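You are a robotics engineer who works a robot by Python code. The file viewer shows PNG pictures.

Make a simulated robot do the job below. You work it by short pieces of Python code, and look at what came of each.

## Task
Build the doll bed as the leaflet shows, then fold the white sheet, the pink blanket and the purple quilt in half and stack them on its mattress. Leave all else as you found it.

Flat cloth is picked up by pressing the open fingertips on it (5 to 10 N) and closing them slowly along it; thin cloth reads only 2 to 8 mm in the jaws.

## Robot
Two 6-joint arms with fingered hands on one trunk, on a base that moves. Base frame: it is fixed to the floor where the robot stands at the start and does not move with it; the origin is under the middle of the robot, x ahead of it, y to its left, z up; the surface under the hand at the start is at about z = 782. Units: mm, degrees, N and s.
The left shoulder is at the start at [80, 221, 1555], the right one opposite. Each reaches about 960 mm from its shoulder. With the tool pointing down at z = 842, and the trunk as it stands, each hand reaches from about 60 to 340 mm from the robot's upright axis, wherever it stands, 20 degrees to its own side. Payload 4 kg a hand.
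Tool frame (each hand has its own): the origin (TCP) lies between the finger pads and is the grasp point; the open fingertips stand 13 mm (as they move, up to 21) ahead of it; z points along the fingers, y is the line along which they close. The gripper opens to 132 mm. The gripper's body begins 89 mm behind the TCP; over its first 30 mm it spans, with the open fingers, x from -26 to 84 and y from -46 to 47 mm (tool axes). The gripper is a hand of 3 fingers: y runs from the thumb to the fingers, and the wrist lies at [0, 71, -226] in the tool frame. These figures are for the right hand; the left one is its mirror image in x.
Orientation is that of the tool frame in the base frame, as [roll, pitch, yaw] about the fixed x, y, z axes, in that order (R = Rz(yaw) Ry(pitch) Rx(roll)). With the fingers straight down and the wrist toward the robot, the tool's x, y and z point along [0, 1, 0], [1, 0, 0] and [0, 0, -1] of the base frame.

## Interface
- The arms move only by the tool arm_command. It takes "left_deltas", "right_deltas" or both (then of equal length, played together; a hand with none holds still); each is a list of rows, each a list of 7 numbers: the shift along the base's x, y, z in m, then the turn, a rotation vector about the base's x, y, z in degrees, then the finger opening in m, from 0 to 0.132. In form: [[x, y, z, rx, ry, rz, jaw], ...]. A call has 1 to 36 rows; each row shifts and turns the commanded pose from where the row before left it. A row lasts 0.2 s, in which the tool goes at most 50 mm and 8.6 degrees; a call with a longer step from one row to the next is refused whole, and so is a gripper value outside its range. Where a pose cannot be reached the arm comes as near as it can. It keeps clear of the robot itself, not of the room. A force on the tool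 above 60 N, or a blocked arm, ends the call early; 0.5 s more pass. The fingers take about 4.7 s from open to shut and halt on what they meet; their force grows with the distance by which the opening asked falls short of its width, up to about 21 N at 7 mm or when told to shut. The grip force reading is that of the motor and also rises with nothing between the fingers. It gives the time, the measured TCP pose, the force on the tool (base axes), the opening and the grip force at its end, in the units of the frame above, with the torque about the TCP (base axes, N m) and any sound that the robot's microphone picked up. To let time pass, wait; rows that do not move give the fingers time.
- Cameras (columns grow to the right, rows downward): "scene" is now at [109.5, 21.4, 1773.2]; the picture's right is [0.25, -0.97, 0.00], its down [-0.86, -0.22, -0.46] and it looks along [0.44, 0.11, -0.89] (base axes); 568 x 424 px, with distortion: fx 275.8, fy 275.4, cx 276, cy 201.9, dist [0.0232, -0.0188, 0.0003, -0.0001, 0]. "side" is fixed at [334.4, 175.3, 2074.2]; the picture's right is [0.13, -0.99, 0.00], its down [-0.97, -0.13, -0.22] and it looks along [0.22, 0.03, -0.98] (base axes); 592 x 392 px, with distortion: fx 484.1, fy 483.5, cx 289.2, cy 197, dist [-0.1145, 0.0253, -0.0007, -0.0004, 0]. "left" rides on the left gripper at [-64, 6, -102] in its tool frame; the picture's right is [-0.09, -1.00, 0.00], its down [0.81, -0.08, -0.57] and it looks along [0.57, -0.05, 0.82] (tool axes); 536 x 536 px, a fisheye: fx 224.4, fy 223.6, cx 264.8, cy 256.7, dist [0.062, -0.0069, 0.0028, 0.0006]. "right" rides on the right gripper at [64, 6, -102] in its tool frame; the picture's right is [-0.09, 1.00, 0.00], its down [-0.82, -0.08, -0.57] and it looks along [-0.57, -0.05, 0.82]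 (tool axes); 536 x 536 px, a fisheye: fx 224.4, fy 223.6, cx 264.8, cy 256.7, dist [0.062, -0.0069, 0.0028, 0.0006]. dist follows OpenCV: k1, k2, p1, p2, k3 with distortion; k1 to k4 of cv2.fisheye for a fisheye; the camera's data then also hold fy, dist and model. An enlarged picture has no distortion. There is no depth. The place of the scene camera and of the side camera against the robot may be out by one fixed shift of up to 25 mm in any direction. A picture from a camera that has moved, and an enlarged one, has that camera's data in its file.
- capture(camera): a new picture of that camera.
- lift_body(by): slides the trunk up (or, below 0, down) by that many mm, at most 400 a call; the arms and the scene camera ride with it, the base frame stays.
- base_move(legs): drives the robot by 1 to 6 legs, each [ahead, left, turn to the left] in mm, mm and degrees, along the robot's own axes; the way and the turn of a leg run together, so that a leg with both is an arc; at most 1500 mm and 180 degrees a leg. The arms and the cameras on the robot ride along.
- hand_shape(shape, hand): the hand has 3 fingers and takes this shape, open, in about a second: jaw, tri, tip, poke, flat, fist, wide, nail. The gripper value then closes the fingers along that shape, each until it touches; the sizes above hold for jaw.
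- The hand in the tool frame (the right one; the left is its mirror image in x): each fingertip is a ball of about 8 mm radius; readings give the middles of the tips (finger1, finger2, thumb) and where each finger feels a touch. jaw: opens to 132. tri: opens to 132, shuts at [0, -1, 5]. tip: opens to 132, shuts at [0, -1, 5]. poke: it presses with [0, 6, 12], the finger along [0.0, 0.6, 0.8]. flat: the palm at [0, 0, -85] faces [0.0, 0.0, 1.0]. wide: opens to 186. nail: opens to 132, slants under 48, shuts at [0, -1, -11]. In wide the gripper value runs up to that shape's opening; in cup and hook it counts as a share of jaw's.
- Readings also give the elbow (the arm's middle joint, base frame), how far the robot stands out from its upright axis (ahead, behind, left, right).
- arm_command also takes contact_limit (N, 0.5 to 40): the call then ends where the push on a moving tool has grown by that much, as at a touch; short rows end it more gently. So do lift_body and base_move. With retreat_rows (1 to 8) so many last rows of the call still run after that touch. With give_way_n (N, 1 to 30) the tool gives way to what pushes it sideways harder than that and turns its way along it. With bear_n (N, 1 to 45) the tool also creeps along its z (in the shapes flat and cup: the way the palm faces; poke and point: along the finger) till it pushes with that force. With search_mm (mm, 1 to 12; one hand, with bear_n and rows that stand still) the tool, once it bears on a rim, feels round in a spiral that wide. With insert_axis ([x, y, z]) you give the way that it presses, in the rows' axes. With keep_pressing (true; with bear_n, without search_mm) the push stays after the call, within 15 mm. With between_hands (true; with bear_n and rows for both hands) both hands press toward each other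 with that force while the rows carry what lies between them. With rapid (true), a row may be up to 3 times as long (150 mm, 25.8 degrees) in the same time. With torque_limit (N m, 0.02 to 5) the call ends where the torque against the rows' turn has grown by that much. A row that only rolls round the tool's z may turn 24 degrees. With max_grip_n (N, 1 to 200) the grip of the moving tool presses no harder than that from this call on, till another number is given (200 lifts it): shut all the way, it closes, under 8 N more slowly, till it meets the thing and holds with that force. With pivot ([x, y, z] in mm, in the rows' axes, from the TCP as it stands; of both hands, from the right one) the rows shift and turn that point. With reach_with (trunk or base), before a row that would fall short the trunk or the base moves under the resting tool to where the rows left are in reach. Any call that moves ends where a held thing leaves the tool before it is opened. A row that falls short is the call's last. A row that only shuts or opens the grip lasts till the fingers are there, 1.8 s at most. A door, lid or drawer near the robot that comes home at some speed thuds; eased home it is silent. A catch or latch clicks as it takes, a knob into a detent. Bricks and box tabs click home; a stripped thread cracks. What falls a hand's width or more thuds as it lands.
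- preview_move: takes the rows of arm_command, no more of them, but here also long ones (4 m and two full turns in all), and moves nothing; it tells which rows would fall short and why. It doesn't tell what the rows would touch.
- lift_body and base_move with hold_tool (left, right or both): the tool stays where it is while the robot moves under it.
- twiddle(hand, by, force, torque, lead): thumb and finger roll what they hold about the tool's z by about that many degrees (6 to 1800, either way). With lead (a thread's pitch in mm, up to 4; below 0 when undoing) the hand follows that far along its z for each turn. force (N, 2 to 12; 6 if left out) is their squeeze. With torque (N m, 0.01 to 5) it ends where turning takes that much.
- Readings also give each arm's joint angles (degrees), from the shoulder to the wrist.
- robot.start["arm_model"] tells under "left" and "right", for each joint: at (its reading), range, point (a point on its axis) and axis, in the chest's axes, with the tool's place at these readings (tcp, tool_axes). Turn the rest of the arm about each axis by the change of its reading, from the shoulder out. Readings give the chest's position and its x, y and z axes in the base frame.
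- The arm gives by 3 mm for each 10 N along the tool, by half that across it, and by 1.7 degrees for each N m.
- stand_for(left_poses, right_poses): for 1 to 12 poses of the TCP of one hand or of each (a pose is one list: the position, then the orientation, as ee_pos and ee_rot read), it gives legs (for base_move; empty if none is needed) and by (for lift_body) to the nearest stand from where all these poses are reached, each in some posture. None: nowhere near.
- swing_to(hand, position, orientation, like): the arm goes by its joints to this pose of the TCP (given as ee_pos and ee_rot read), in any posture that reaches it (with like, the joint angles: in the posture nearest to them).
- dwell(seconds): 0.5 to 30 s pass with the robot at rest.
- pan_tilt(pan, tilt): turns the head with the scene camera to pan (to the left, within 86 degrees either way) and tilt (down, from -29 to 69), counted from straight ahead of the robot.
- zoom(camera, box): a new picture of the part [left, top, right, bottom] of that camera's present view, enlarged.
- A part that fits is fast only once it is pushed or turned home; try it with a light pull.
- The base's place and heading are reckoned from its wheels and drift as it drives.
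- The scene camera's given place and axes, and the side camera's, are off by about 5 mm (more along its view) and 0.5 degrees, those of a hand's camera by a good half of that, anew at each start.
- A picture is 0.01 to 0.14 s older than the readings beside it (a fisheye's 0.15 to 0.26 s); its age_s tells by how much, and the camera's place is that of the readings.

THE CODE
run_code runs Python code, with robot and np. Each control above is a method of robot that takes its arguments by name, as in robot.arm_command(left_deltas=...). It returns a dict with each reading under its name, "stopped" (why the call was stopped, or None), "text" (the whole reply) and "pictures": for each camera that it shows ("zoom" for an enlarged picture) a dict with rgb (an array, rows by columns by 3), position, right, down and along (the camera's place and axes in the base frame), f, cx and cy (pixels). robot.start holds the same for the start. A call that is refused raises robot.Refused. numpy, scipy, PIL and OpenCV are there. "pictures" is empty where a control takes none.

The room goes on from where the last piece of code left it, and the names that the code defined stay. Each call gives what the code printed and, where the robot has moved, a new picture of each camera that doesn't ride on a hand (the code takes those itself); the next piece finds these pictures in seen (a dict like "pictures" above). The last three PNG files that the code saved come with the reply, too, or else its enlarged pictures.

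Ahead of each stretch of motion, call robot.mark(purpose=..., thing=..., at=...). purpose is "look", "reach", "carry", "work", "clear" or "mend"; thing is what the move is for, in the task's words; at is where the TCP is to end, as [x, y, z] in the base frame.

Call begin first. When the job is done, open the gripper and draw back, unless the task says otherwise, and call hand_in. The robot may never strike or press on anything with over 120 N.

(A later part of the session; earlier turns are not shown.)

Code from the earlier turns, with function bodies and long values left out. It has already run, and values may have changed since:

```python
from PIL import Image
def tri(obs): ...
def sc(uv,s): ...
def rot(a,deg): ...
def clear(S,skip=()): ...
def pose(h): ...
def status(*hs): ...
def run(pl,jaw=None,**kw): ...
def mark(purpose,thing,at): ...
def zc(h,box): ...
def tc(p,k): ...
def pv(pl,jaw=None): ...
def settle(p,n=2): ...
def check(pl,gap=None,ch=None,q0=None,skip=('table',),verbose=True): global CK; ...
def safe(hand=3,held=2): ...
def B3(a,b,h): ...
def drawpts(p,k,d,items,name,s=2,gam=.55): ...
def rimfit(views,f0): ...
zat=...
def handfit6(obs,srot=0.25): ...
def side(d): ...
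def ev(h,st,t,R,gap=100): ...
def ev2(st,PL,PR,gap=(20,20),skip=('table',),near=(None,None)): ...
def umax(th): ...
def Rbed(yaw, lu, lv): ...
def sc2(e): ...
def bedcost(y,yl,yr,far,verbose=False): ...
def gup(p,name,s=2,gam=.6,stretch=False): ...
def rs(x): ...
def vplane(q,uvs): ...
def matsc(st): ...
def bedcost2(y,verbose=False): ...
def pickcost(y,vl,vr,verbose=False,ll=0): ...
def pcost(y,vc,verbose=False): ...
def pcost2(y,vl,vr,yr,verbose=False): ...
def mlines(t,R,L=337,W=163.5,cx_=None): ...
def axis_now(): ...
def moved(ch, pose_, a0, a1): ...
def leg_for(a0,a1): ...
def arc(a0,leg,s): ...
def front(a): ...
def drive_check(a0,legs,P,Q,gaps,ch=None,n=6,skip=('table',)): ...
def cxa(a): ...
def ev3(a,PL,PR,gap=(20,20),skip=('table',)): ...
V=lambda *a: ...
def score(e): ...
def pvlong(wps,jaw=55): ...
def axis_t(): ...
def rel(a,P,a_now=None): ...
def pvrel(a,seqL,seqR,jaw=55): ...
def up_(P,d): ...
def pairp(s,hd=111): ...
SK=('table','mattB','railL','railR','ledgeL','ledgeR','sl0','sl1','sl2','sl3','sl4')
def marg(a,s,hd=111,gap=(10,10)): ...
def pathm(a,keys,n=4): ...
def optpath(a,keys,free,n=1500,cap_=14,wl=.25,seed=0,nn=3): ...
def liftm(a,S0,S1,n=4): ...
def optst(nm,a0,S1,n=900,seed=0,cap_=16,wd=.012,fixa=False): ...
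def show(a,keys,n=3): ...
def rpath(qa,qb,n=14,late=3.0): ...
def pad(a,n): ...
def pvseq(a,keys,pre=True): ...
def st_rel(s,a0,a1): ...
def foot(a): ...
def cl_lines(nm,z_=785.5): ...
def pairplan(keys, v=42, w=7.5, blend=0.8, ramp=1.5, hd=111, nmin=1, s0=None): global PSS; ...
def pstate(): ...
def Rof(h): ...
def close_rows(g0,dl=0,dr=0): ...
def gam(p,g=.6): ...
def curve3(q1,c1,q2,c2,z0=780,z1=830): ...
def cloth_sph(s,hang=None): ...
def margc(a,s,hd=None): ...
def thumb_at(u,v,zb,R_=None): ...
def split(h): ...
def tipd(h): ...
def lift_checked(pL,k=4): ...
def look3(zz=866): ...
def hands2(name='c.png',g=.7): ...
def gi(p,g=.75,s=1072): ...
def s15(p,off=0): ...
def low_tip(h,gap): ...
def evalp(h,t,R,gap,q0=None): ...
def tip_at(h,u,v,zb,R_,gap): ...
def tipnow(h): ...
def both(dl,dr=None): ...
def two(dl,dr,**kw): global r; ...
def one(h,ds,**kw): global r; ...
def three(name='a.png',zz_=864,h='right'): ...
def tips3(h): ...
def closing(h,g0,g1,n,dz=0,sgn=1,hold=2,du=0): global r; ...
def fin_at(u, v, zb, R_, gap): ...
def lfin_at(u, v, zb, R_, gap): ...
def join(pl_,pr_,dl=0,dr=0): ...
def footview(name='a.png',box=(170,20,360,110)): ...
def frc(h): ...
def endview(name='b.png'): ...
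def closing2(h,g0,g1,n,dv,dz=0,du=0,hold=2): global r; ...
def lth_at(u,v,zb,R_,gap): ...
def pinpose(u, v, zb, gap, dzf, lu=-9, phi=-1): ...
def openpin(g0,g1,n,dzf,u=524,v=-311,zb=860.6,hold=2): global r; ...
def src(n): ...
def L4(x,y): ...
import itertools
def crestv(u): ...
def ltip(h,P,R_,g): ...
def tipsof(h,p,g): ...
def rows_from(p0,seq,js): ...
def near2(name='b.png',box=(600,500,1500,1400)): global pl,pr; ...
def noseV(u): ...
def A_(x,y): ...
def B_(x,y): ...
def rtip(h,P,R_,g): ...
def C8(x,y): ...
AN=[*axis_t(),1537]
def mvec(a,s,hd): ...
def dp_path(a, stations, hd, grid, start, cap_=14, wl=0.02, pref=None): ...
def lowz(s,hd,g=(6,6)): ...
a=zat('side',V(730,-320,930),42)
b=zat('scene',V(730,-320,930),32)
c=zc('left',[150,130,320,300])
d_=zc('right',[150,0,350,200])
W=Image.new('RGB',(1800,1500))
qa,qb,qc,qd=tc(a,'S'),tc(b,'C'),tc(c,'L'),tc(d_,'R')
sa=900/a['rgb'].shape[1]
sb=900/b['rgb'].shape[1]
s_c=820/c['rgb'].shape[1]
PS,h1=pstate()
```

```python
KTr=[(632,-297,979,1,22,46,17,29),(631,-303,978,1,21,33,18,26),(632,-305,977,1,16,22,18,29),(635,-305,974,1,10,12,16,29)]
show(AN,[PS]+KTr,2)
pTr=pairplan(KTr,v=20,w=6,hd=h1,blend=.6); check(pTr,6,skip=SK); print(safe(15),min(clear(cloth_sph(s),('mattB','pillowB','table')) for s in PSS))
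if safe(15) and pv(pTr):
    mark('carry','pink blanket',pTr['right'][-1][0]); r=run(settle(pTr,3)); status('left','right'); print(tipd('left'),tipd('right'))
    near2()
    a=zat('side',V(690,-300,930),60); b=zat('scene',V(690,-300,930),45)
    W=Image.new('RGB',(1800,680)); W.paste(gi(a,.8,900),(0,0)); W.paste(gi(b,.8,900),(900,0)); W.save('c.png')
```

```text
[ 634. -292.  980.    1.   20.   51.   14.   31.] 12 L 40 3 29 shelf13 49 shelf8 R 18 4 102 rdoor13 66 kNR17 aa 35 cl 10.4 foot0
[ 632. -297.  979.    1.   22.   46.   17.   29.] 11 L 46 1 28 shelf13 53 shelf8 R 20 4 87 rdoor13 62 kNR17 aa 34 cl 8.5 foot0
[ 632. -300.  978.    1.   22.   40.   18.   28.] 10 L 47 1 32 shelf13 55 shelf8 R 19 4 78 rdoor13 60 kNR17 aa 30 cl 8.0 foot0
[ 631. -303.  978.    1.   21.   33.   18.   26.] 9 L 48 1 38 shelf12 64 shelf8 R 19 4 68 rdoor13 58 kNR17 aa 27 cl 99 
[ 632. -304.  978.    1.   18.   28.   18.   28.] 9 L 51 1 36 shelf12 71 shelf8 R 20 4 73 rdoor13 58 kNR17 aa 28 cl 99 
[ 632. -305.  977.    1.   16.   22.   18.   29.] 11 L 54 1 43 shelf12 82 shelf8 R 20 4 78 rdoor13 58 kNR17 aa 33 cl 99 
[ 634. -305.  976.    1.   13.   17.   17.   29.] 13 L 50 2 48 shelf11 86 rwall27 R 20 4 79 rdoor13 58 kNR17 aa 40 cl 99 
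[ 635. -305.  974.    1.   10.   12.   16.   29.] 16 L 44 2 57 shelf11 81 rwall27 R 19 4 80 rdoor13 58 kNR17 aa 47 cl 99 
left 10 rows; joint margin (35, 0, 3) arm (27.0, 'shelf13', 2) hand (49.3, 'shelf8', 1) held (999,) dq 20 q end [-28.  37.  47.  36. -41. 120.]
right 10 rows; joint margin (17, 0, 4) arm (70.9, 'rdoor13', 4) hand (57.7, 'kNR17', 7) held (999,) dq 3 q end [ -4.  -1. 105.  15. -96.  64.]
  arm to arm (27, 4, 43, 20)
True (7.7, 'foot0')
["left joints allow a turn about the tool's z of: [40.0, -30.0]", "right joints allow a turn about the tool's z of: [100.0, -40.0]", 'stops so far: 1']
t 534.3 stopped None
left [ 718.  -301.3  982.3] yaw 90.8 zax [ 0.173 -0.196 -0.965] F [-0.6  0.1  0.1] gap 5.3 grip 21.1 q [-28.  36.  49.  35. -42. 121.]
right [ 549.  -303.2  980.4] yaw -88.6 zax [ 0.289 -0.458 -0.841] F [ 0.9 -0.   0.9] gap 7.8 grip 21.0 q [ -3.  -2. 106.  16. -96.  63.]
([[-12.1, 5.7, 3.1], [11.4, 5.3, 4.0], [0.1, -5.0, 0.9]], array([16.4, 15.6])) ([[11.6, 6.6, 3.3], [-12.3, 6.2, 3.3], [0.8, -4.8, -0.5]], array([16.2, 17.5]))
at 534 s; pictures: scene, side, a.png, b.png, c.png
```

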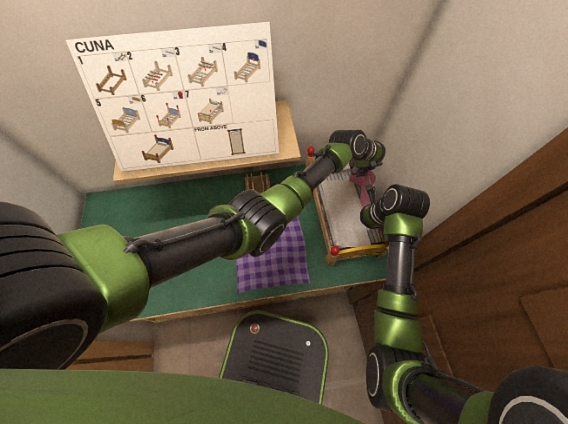

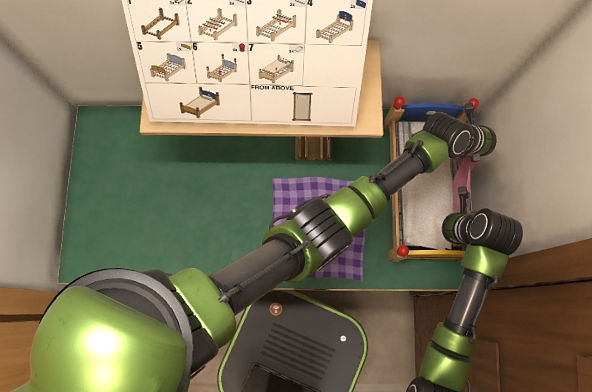

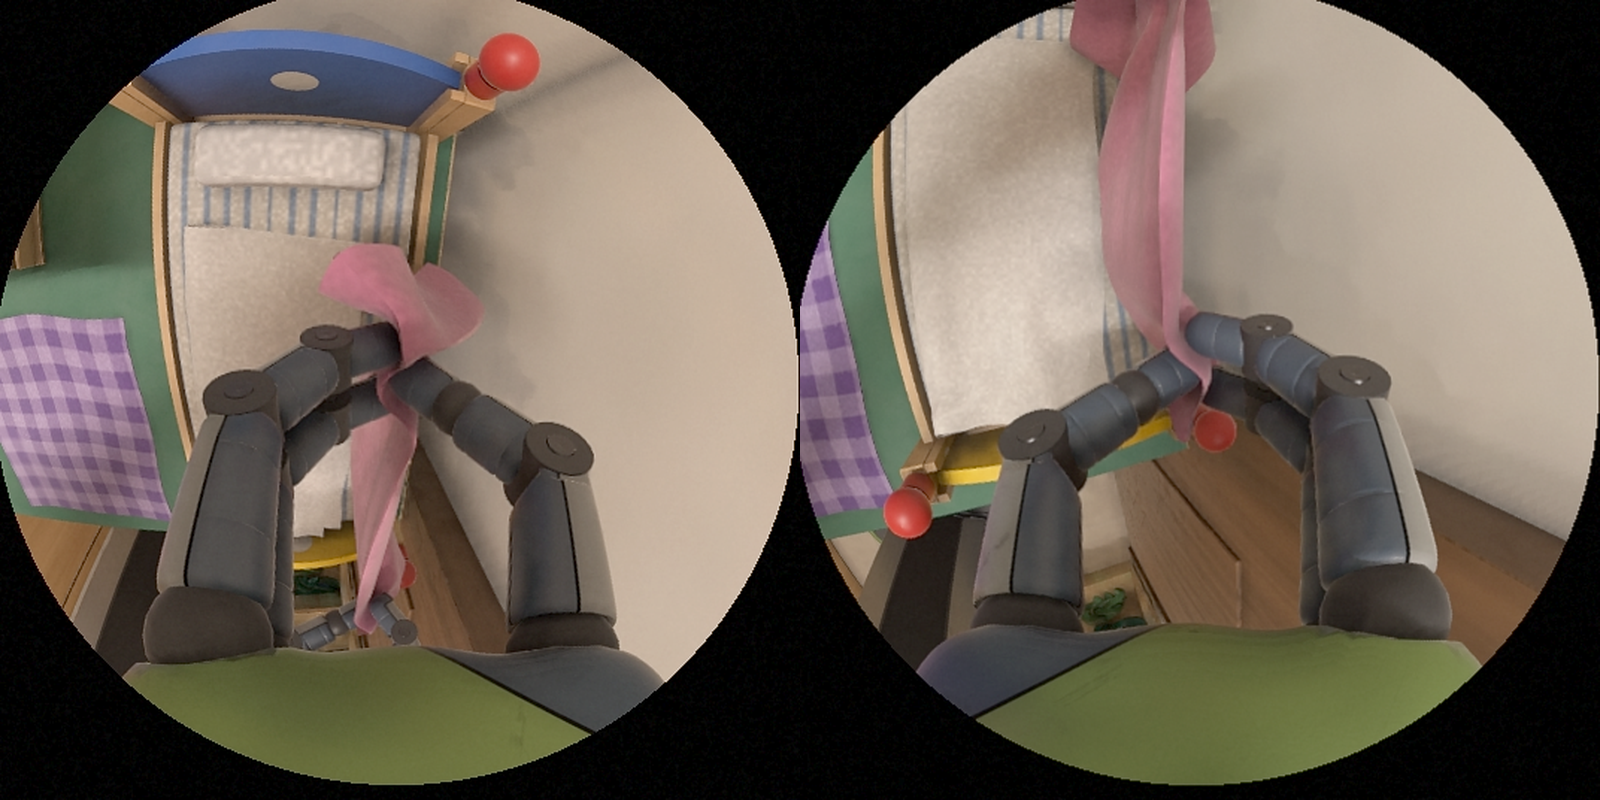

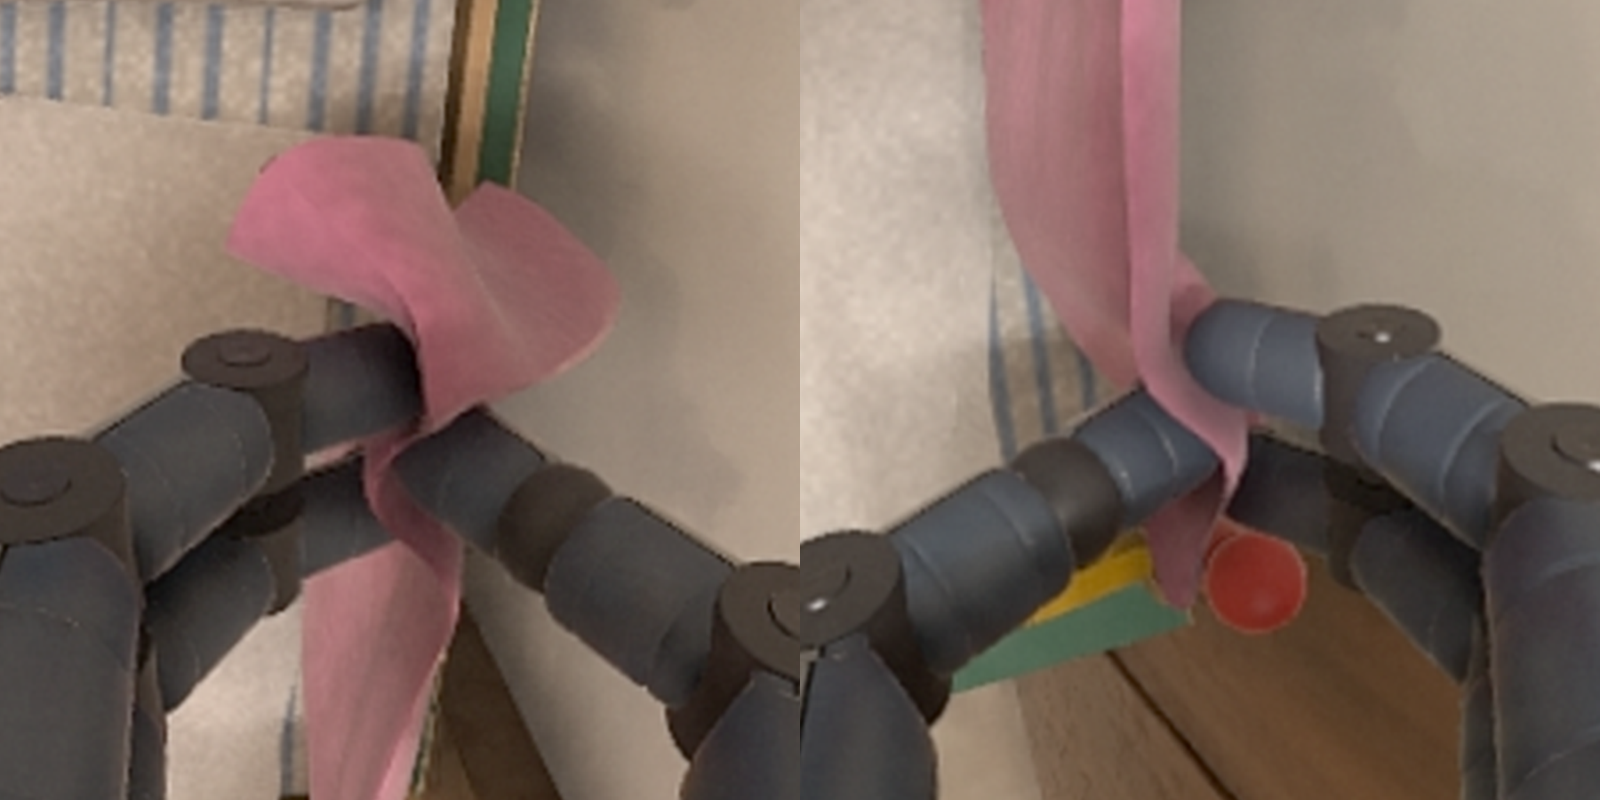

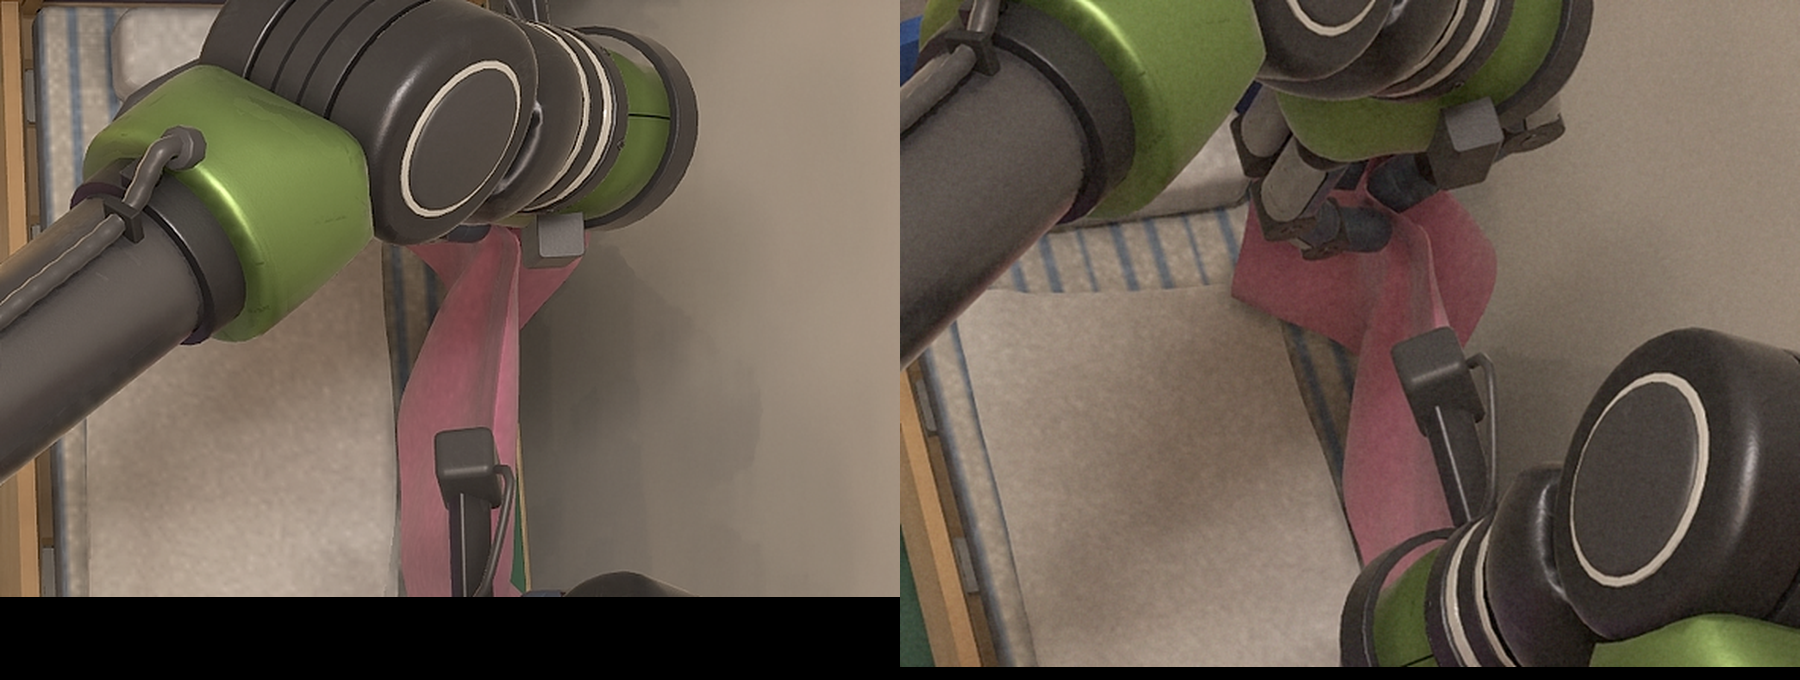

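```python
PS,h1=pstate()
KD3=[(636,-306,955,0,9,10,15,28),(637,-287,936,0,11,8,14,27),(637,-260,914,0,13,6,13,25)]
show(AN,[PS]+KD3,1)
pD=pairplan(KD3,v=11,w=4,hd=h1,blend=.8); check(pD,6,skip=SK); print(safe(15))
if safe(15) and pv(pD):
    mark('carry','pink blanket',pD['right'][-1][0]); r=run(settle(pD,1)); status('left','right'); print(tipd('left'),tipd('right'))
    near2(box=(600,400,1500,1300)); T9=three('c.png',863)
```

```text
[ 636. -306.  955.    0.    9.   10.   15.   28.] 16 L 33 2 58 shelf11 76 rwall27 R 22 4 79 rdoor13 46 kNR17 aa 48 cl 99 
[ 637. -287.  936.    0.   11.    8.   14.   27.] 14 L 35 2 46 shelf11 70 pillowB17 R 24 4 95 rdoor13 48 kNR17 aa 43 cl 99 
[ 637. -260.  914.    0.   13.    6.   13.   25.] 12 L 38 2 33 shelf11 58 pillowB17 R 25 1 114 rdoor13 42 kNL27 aa 37 cl 99 
left 9 rows; joint margin (36, 2, 2) arm (32.8, 'shelf11', 8) hand (57.8, 'pillowB17', 8) held (999,) dq 5 q end [-27.  35.  42.  34. -37. 116.]
right 9 rows; joint margin (20, 0, 4) arm (78.8, 'rdoor13', 0) hand (42.8, 'kNL27', 8) held (999,) dq 2 q end [ -9.  -1.  95.  17. -88.  70.]
  arm to arm (37, 7, 43, 20)
True
["left joints allow a turn about the tool's z of: [40.0, -30.0]", "right joints allow a turn about the tool's z of: [90.0, -60.0]", 'stops so far: 1']
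t 536.9 stopped None
left [ 719.3 -259.6  921.1] yaw 89.9 zax [ 0.223 -0.106 -0.969] F [-0.4 -0.2  0.8] gap 5.3 grip 21.2 q [-28.  34.  43.  33. -37. 116.]
right [ 550.8 -256.5  921.3] yaw -90.0 zax [ 0.222 -0.417 -0.881] F [ 1.2 -0.6  0.6] gap 7.8 grip 20.8 q [ -9.  -1.  96.  17. -88.  70.]
([[-12.1, 5.7, 3.1], [11.4, 5.3, 4.0], [0.1, -5.0, 0.9]], array([16.4, 15.6])) ([[11.6, 6.6, 3.3], [-12.3, 6.2, 3.3], [0.8, -4.8, -0.5]], array([16.2, 17.5]))
at 537 s; pictures: scene, side, a.png, b.png, c.png
```

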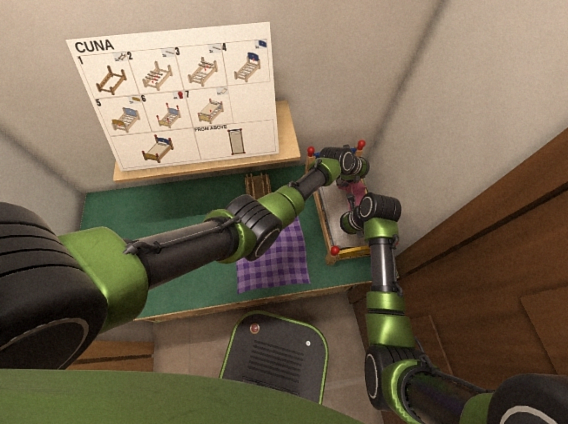

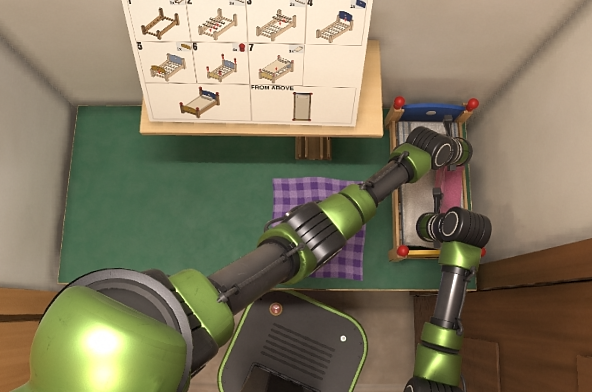

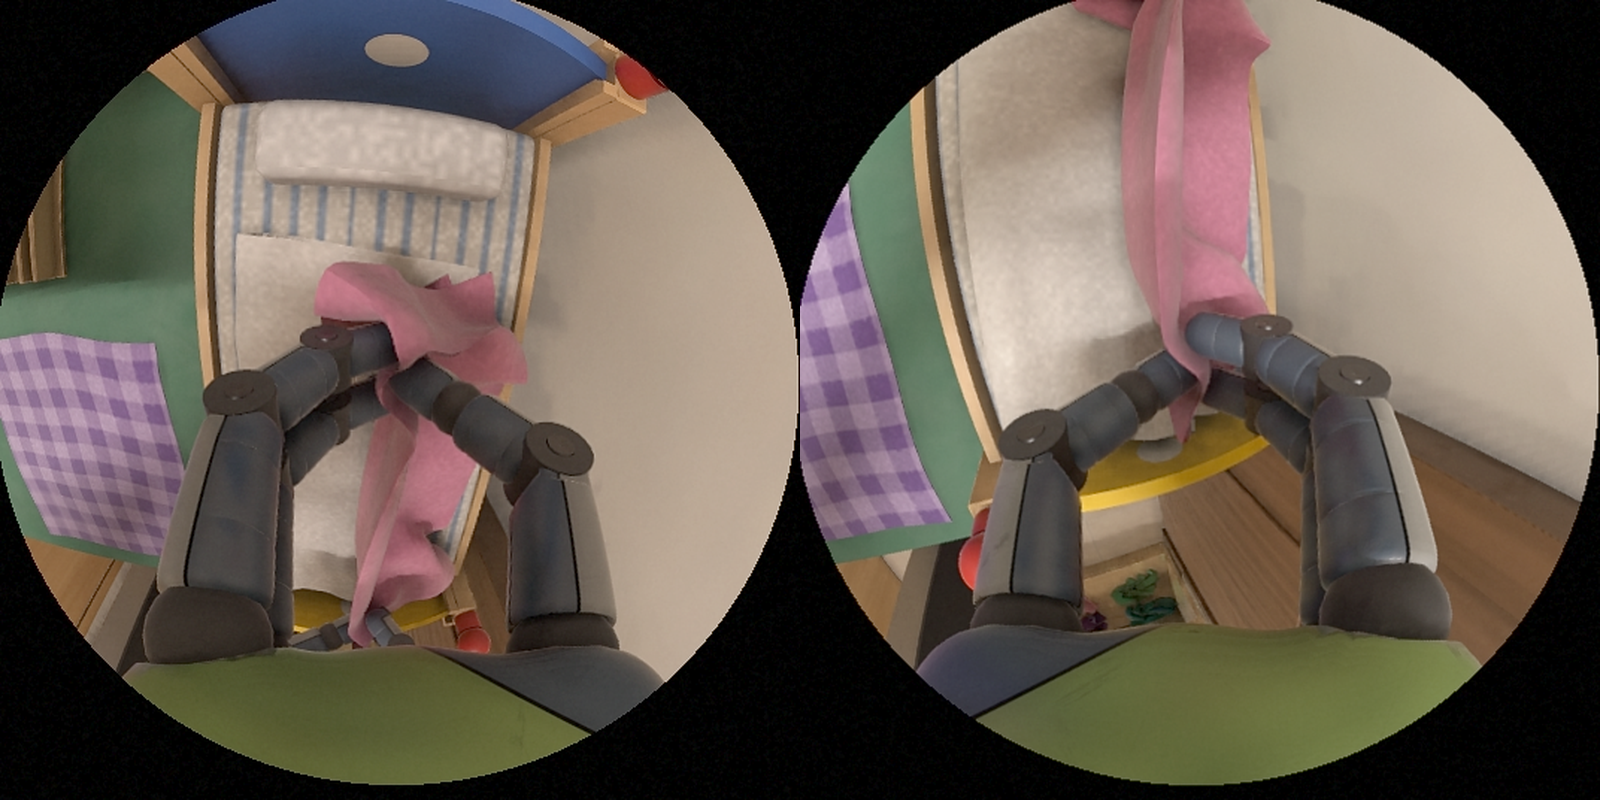

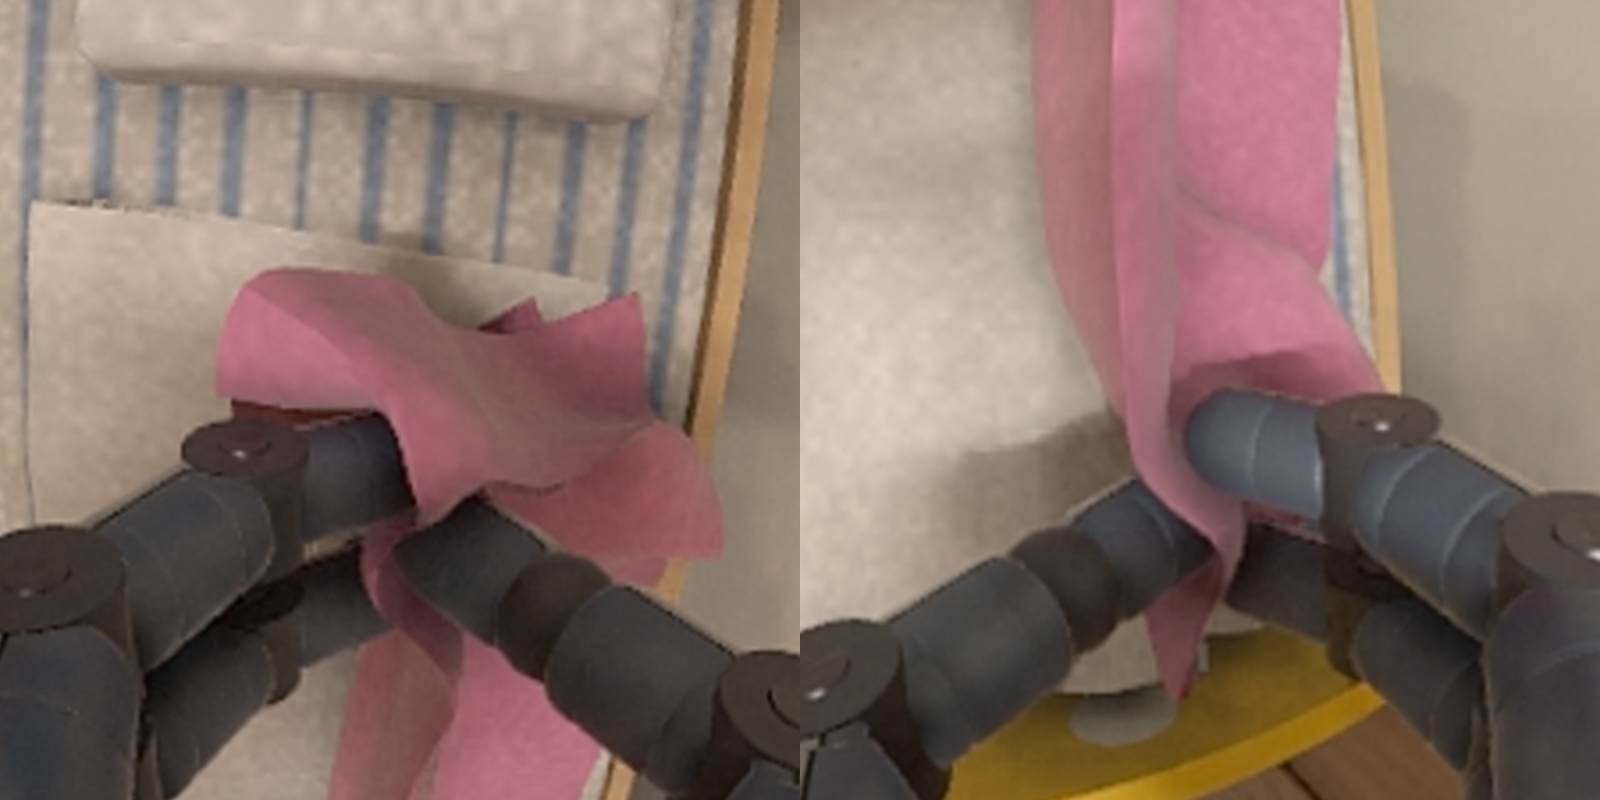

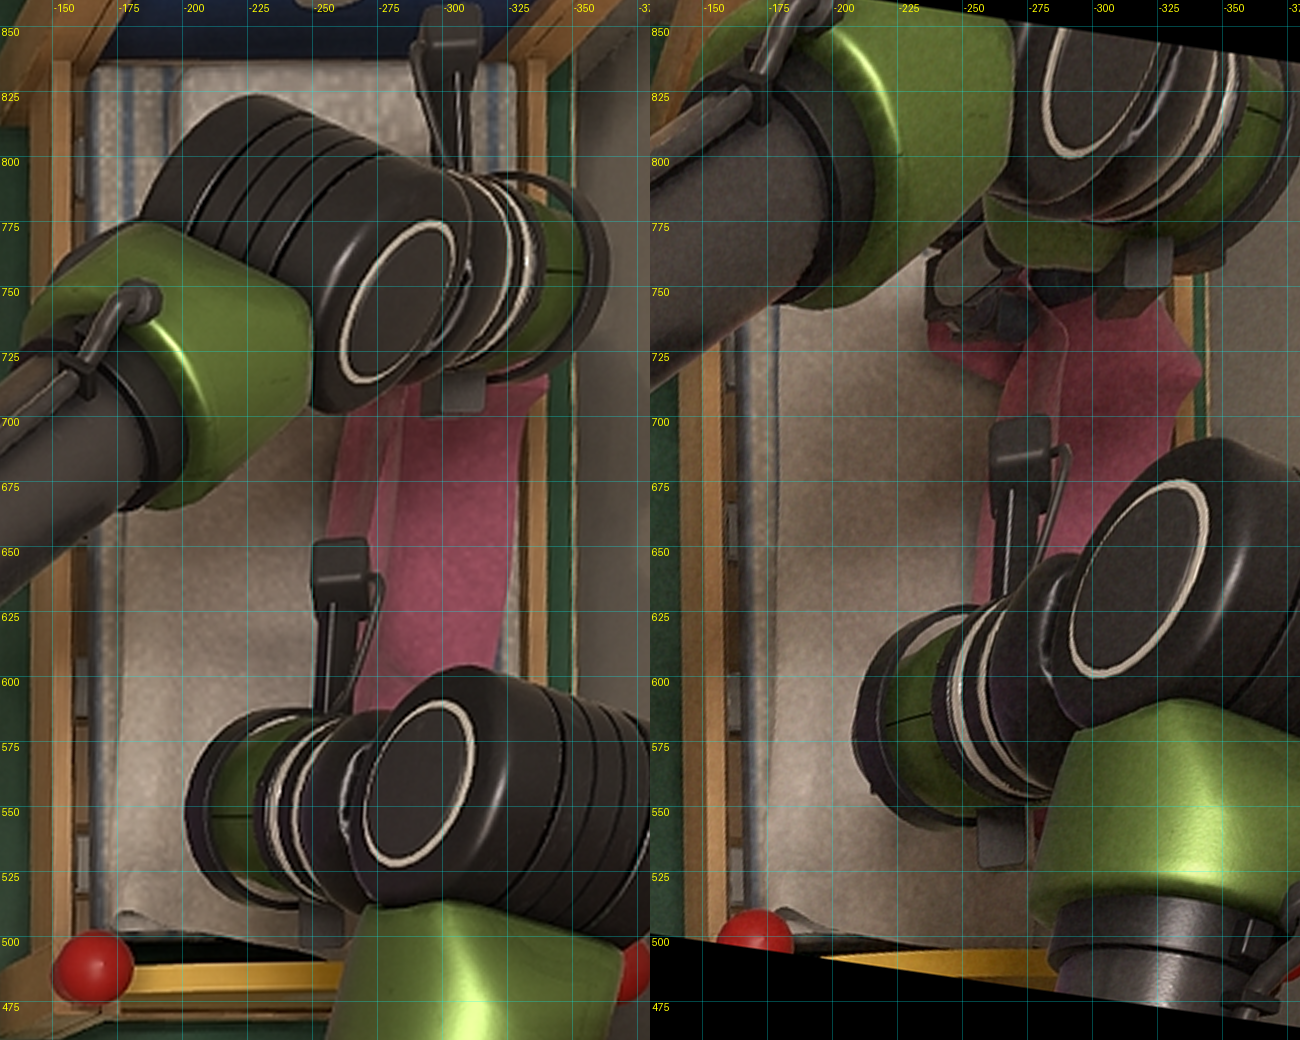

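```python
PS,h1=pstate(); print(PS.round(1),h1)
for cv_,z_ in ((-232,893),(-205,874)):
    res=[]
    for cu,luL,lvL,luR,lvR in itertools.product((634,637),(12,15,18),(-2,4,10),(0,4,8),(10,18,26)):
        v_=mvec(AN,V(cu,cv_,z_,0,luL,lvL,luR,lvR),86.3)
        if v_ is not None and v_.min()>5: res.append((round(v_.min()-.3*luR,1),cu,luL,lvL,luR,lvR,v_.round().tolist()))
    res.sort(key=lambda x:-x[0]); print(cv_,z_)
    for x in res[:6]: print('  ',x)
```

```text
[ 636.8 -260.2  913.8   -0.2   12.9    6.2   12.9   25.3] 84.27467815873439
-232 893
   (np.float64(12.6), 634, 12, -2, 8, 18, [31.0, 25.0, 15.0, 54.0, 32.0, 25.0, 15.0])
   (np.float64(12.6), 634, 12, -2, 8, 26, [31.0, 27.0, 15.0, 68.0, 32.0, 24.0, 19.0])
   (np.float64(12.1), 637, 12, -2, 8, 18, [30.0, 25.0, 15.0, 54.0, 30.0, 27.0, 15.0])
   (np.float64(12.1), 637, 12, -2, 8, 26, [30.0, 27.0, 15.0, 69.0, 30.0, 26.0, 18.0])
   (np.float64(11.7), 634, 15, -2, 8, 26, [35.0, 27.0, 19.0, 68.0, 32.0, 24.0, 14.0])
   (np.float64(11.7), 637, 15, -2, 8, 26, [34.0, 27.0, 18.0, 69.0, 31.0, 26.0, 14.0])
-205 874
   (np.float64(9.4), 634, 15, -2, 8, 18, [38.0, 27.0, 12.0, 64.0, 31.0, 22.0, 13.0])
   (np.float64(9.4), 634, 15, -2, 8, 26, [38.0, 27.0, 12.0, 62.0, 31.0, 22.0, 14.0])
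   (np.float64(8.8), 634, 15, -2, 4, 18, [38.0, 27.0, 12.0, 65.0, 31.0, 27.0, 10.0])
   (np.float64(8.8), 637, 15, -2, 4, 18, [37.0, 27.0, 11.0, 65.0, 29.0, 29.0, 10.0])
   (np.float64(8.5), 637, 15, -2, 8, 18, [37.0, 28.0, 11.0, 64.0, 29.0, 25.0, 13.0])
   (np.float64(8.5), 637, 15, -2, 8, 26, [37.0, 27.0, 11.0, 62.0, 29.0, 23.0, 14.0])
at 537 s; pictures: none, as the robot has not moved
```

```python
KD4=[(636,-233,895,0,13,1,8,23),(635,-207,877,0,15,-1,4,20)]
pD=pairplan(KD4,v=11,w=4,hd=[h1,85.4,86.3],blend=.8); check(pD,6,skip=SK); print(safe(15),lowz(V(*KD4[-1]),86.3))
if safe(15) and pv(pD):
    mark('carry','pink blanket',pD['right'][-1][0]); r=run(settle(pD,2)); status('left','right'); print(tipd('left'),tipd('right')); frc('left'); frc('right')
    near2(box=(600,400,1500,1300)); T9=three('c.png',863)
```

```text
left 8 rows; joint margin (39, 1, 2) arm (24.6, 'shelf11', 6) hand (49.0, 'pillowB17', 6) held (999,) dq 2 q end [-26.  31.  43.  26. -38. 118.]
right 8 rows; joint margin (25, 0, 1) arm (118.3, 'rdoor13', 0) hand (34.4, 'kNL27', 3) held (999,) dq 2 q end [-15.   4.  85.  20. -89.  80.]
  arm to arm (23, 7, 43, 20)
True [(np.float64(869.5), [709.0, -196.0]), (np.float64(868.5), [548.0, -195.0])]
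["left joints allow a turn about the tool's z of: [40.0, -30.0]", "right joints allow a turn about the tool's z of: [80.0, -40.0]", 'stops so far: 1']
t 538.9 stopped None
left [ 719.2 -206.6  885. ] yaw 90.0 zax [ 0.262  0.015 -0.965] F [-2.1  0.2  1.2] gap 5.3 grip 21.4 q [-27.  30.  45.  25. -39. 119.]
right [ 548.4 -203.6  884.7] yaw -90.1 zax [ 0.074 -0.342 -0.937] F [ 2.1 -0.3  0.4] gap 7.8 grip 21.4 q [-15.   3.  86.  20. -89.  80.]
([[-12.1, 5.7, 3.1], [12.4, 7.0, 4.1], [0.1, -5.0, 0.9]], array([16.4, 17.5])) ([[11.6, 6.6, 3.3], [-12.3, 6.2, 3.3], [0.8, -4.8, -0.5]], array([16.2, 17.5]))
['left_mean force: [-1.76, 0.19, 1.2]', 'left_ft_torque: [-0.02, 0.05, 0.0]']
['right_mean force: [2.1, -0.15, 0.56]', 'right_ft_torque: [0.03, -0.01, 0.01]']
at 539 s; pictures: scene, side, a.png, b.png, c.png
```

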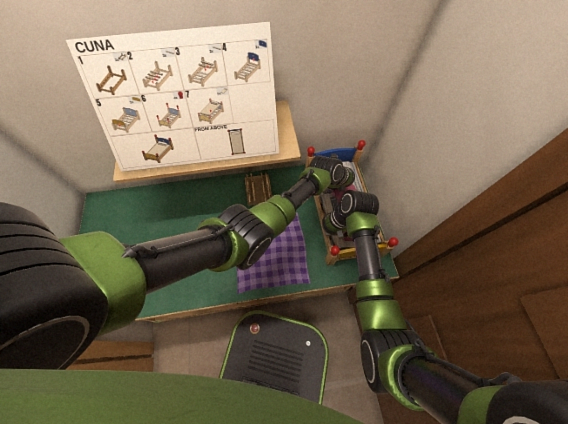

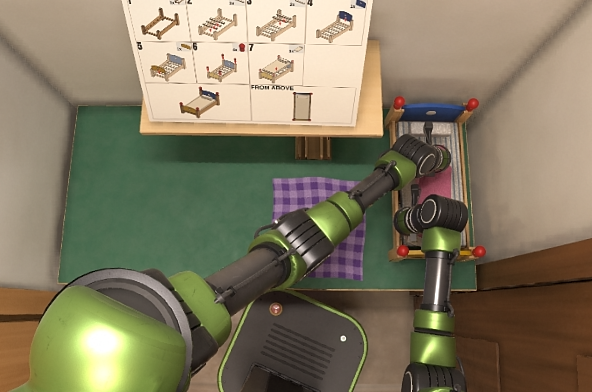

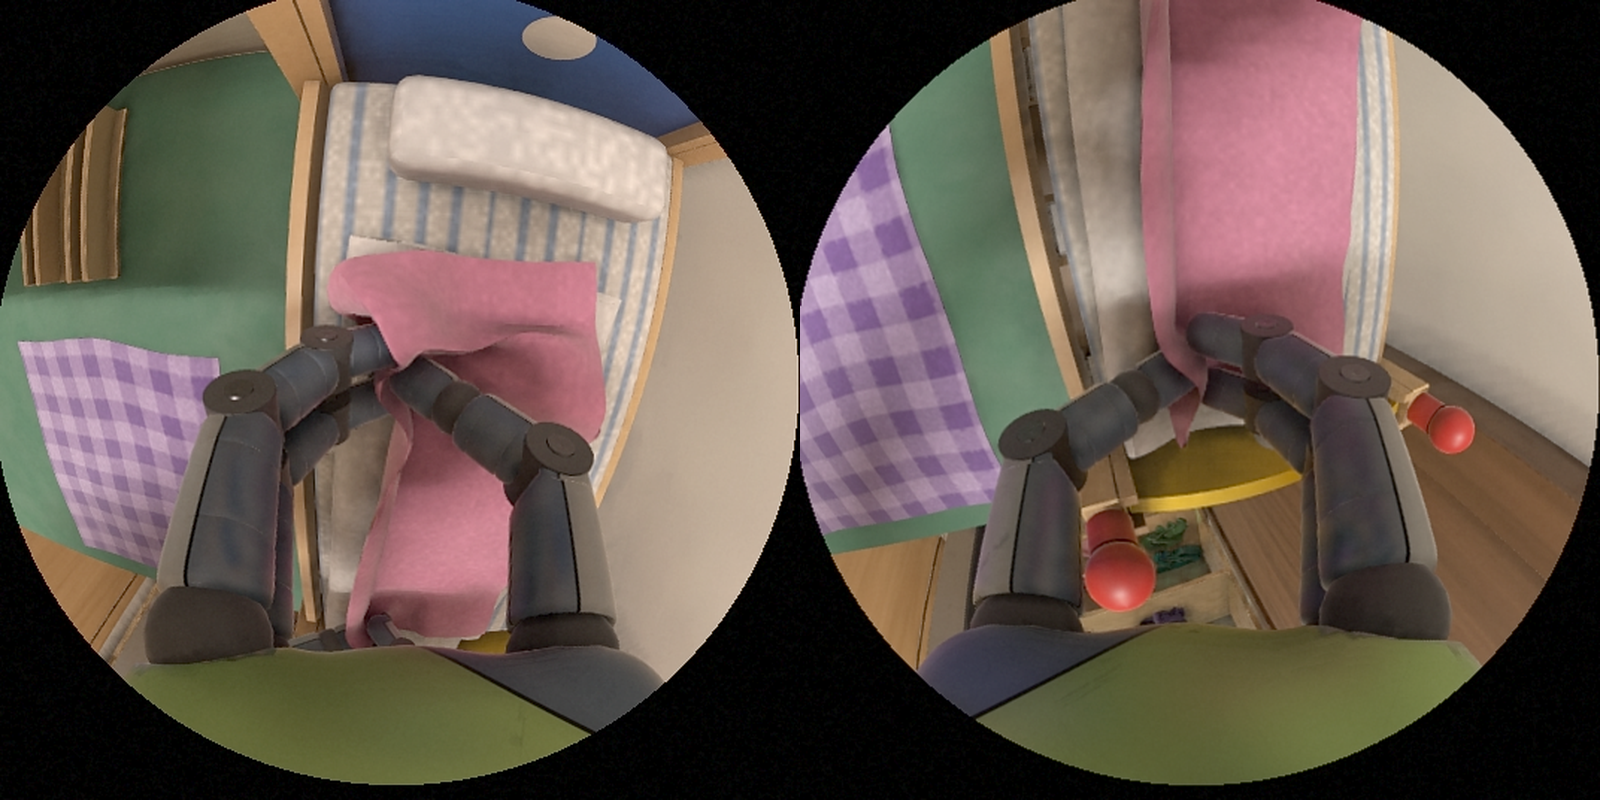

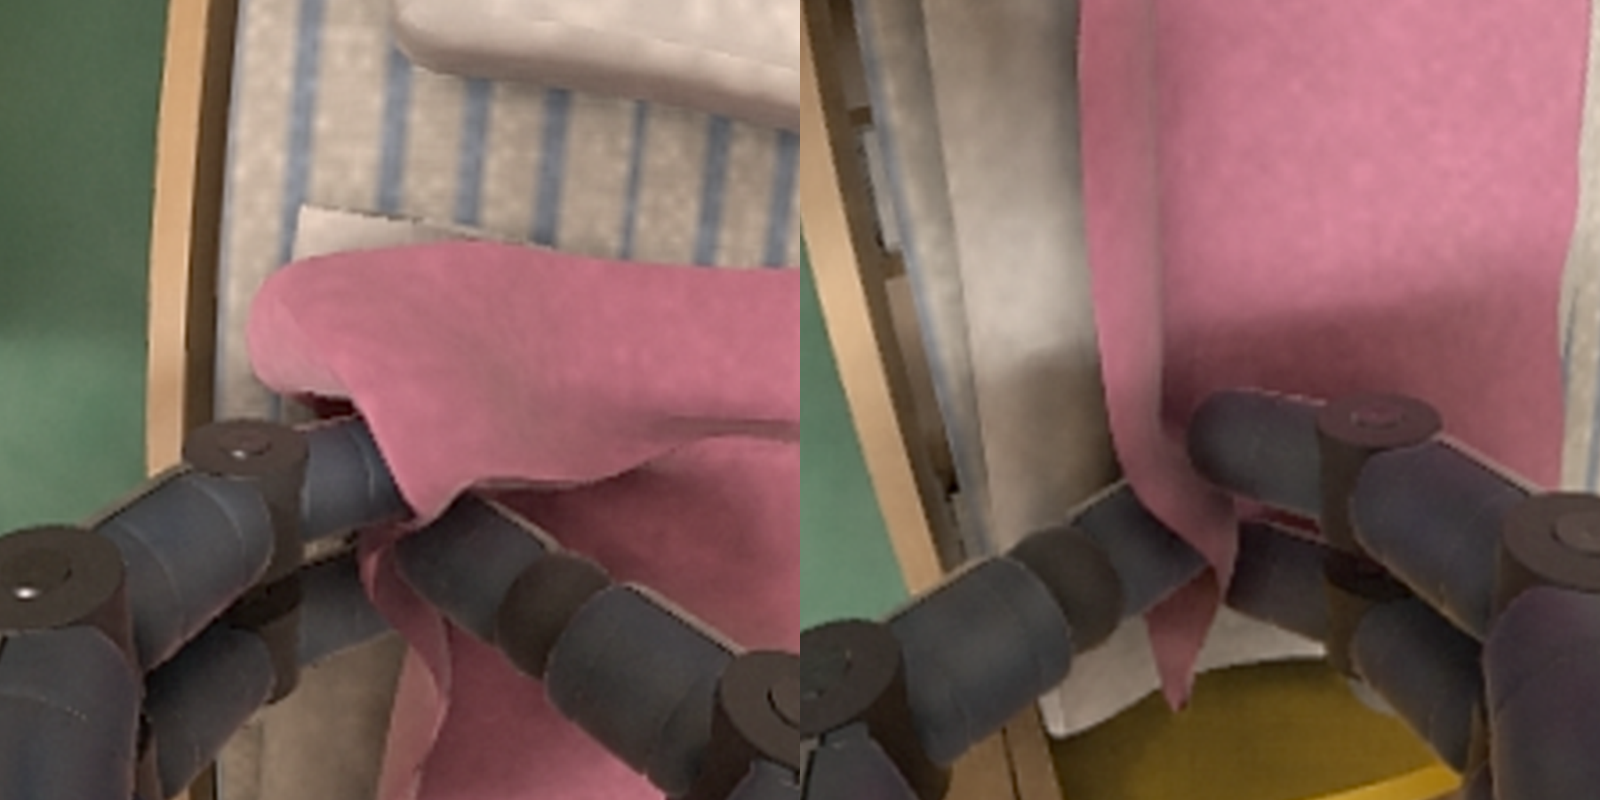

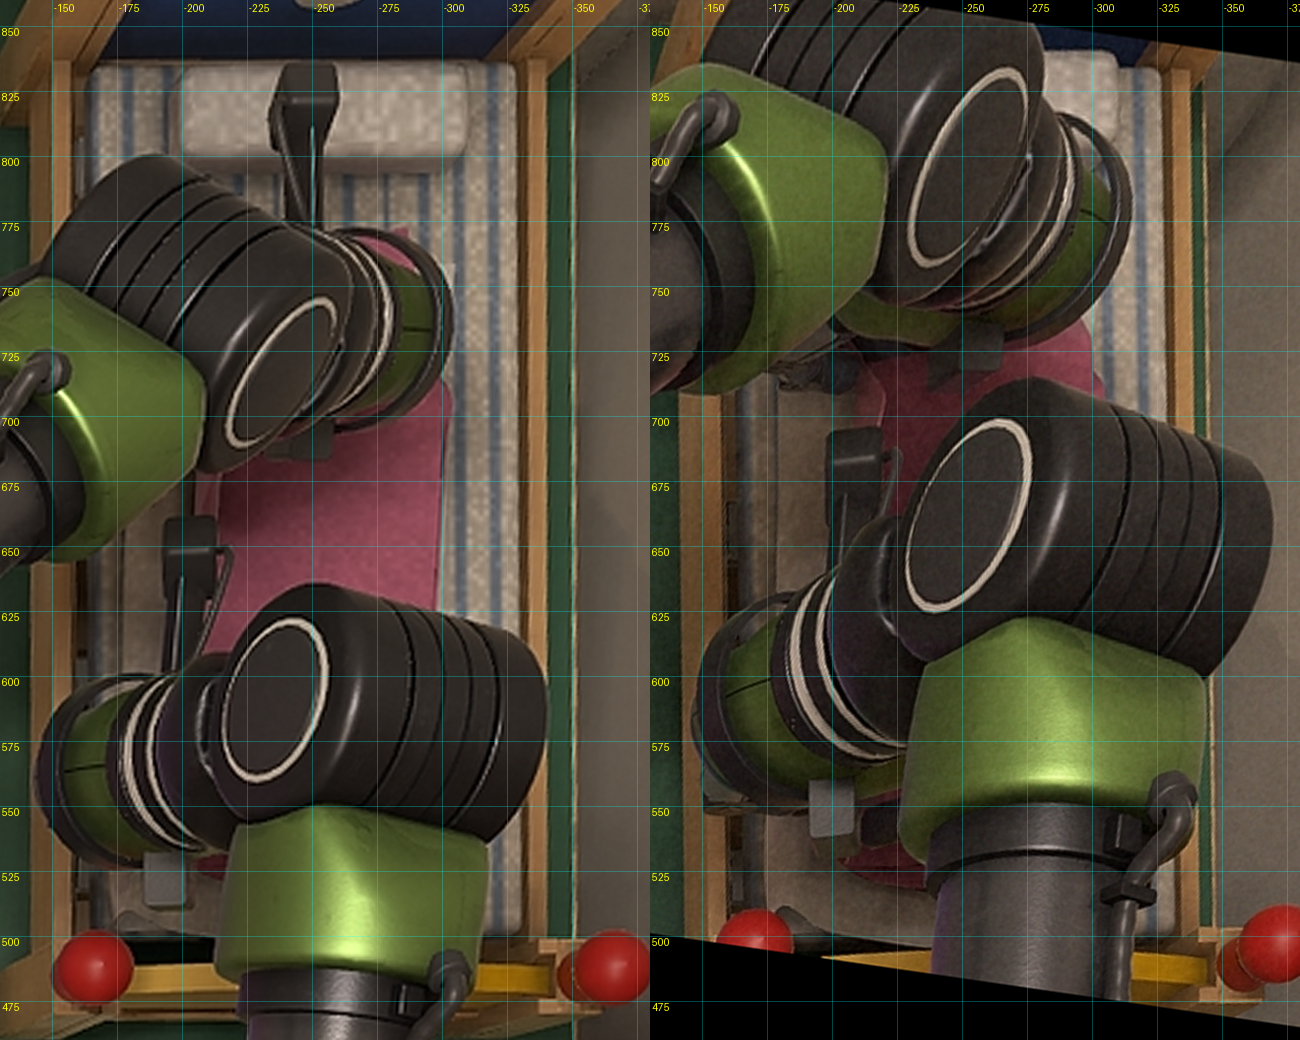

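```python
(tl,Rl),(tr,Rr)=pose('left'),pose('right')
Ls=[(tl+V(*d),Rl) for d in [(0,0,.5),(-1.5,1,1.5),(-4,3,2.5),(-7,5,4),(-9,7,9),(-10,8,20),(-10,8,34),(-10,8,44)]]
Rs=[(tr+V(*d),rot([0,1,0],-a_)@Rr) for d,a_ in [((1,0,.5),0),((1,1,1.5),0),((0,2,3),.5),((-1,3,5),1),((-2,4,10),2),((-3,4,22),3.5),((-3,3,36),5),((-3,2,46),6)]]
pR={'left':Ls,'right':Rs}; check(pR,30,skip=SK); print(safe(12))
if safe(12):
    mark('clear','pink blanket',Rs[-1][0]); r=run(settle(pR,1),jaw={'left':30,'right':30}); status('left','right')
    near2(box=(600,400,1500,1300))
```

```text
left 8 rows; joint margin (42, 0, 2) arm (17.4, 'shelf12', 6) hand (50.1, 'pillowB17', 0) held (999,) dq 4 q end [-27.  25.  61.  21. -48. 125.]
right 8 rows; joint margin (24, 7, 1) arm (143.6, 'kNL11', 0) hand (31.9, 'kNL27', 5) held (999,) dq 3 q end [-15.  -1.  98.  21. -90.  81.]
  arm to arm (18, 3, 43, 20)
True
["left joints allow a turn about the tool's z of: [80.0, -30.0]", "right joints allow a turn about the tool's z of: [80.0, -40.0]", 'stops so far: 1']
t 541.1 stopped None
left [ 709.2 -198.3  929. ] yaw 90.0 zax [ 0.262  0.016 -0.965] F [0.7 0.3 0.8] gap 31.0 grip 0.1 q [-27.  24.  62.  20. -49. 125.]
right [ 544.9 -202.3  930.5] yaw -92.0 zax [ 0.165 -0.336 -0.927] F [ 0.3 -0.   0. ] gap 28.8 grip 0.1 q [-14.  -2.  99.  21. -91.  80.]
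at 541 s; pictures: scene, side, a.png, b.png
```

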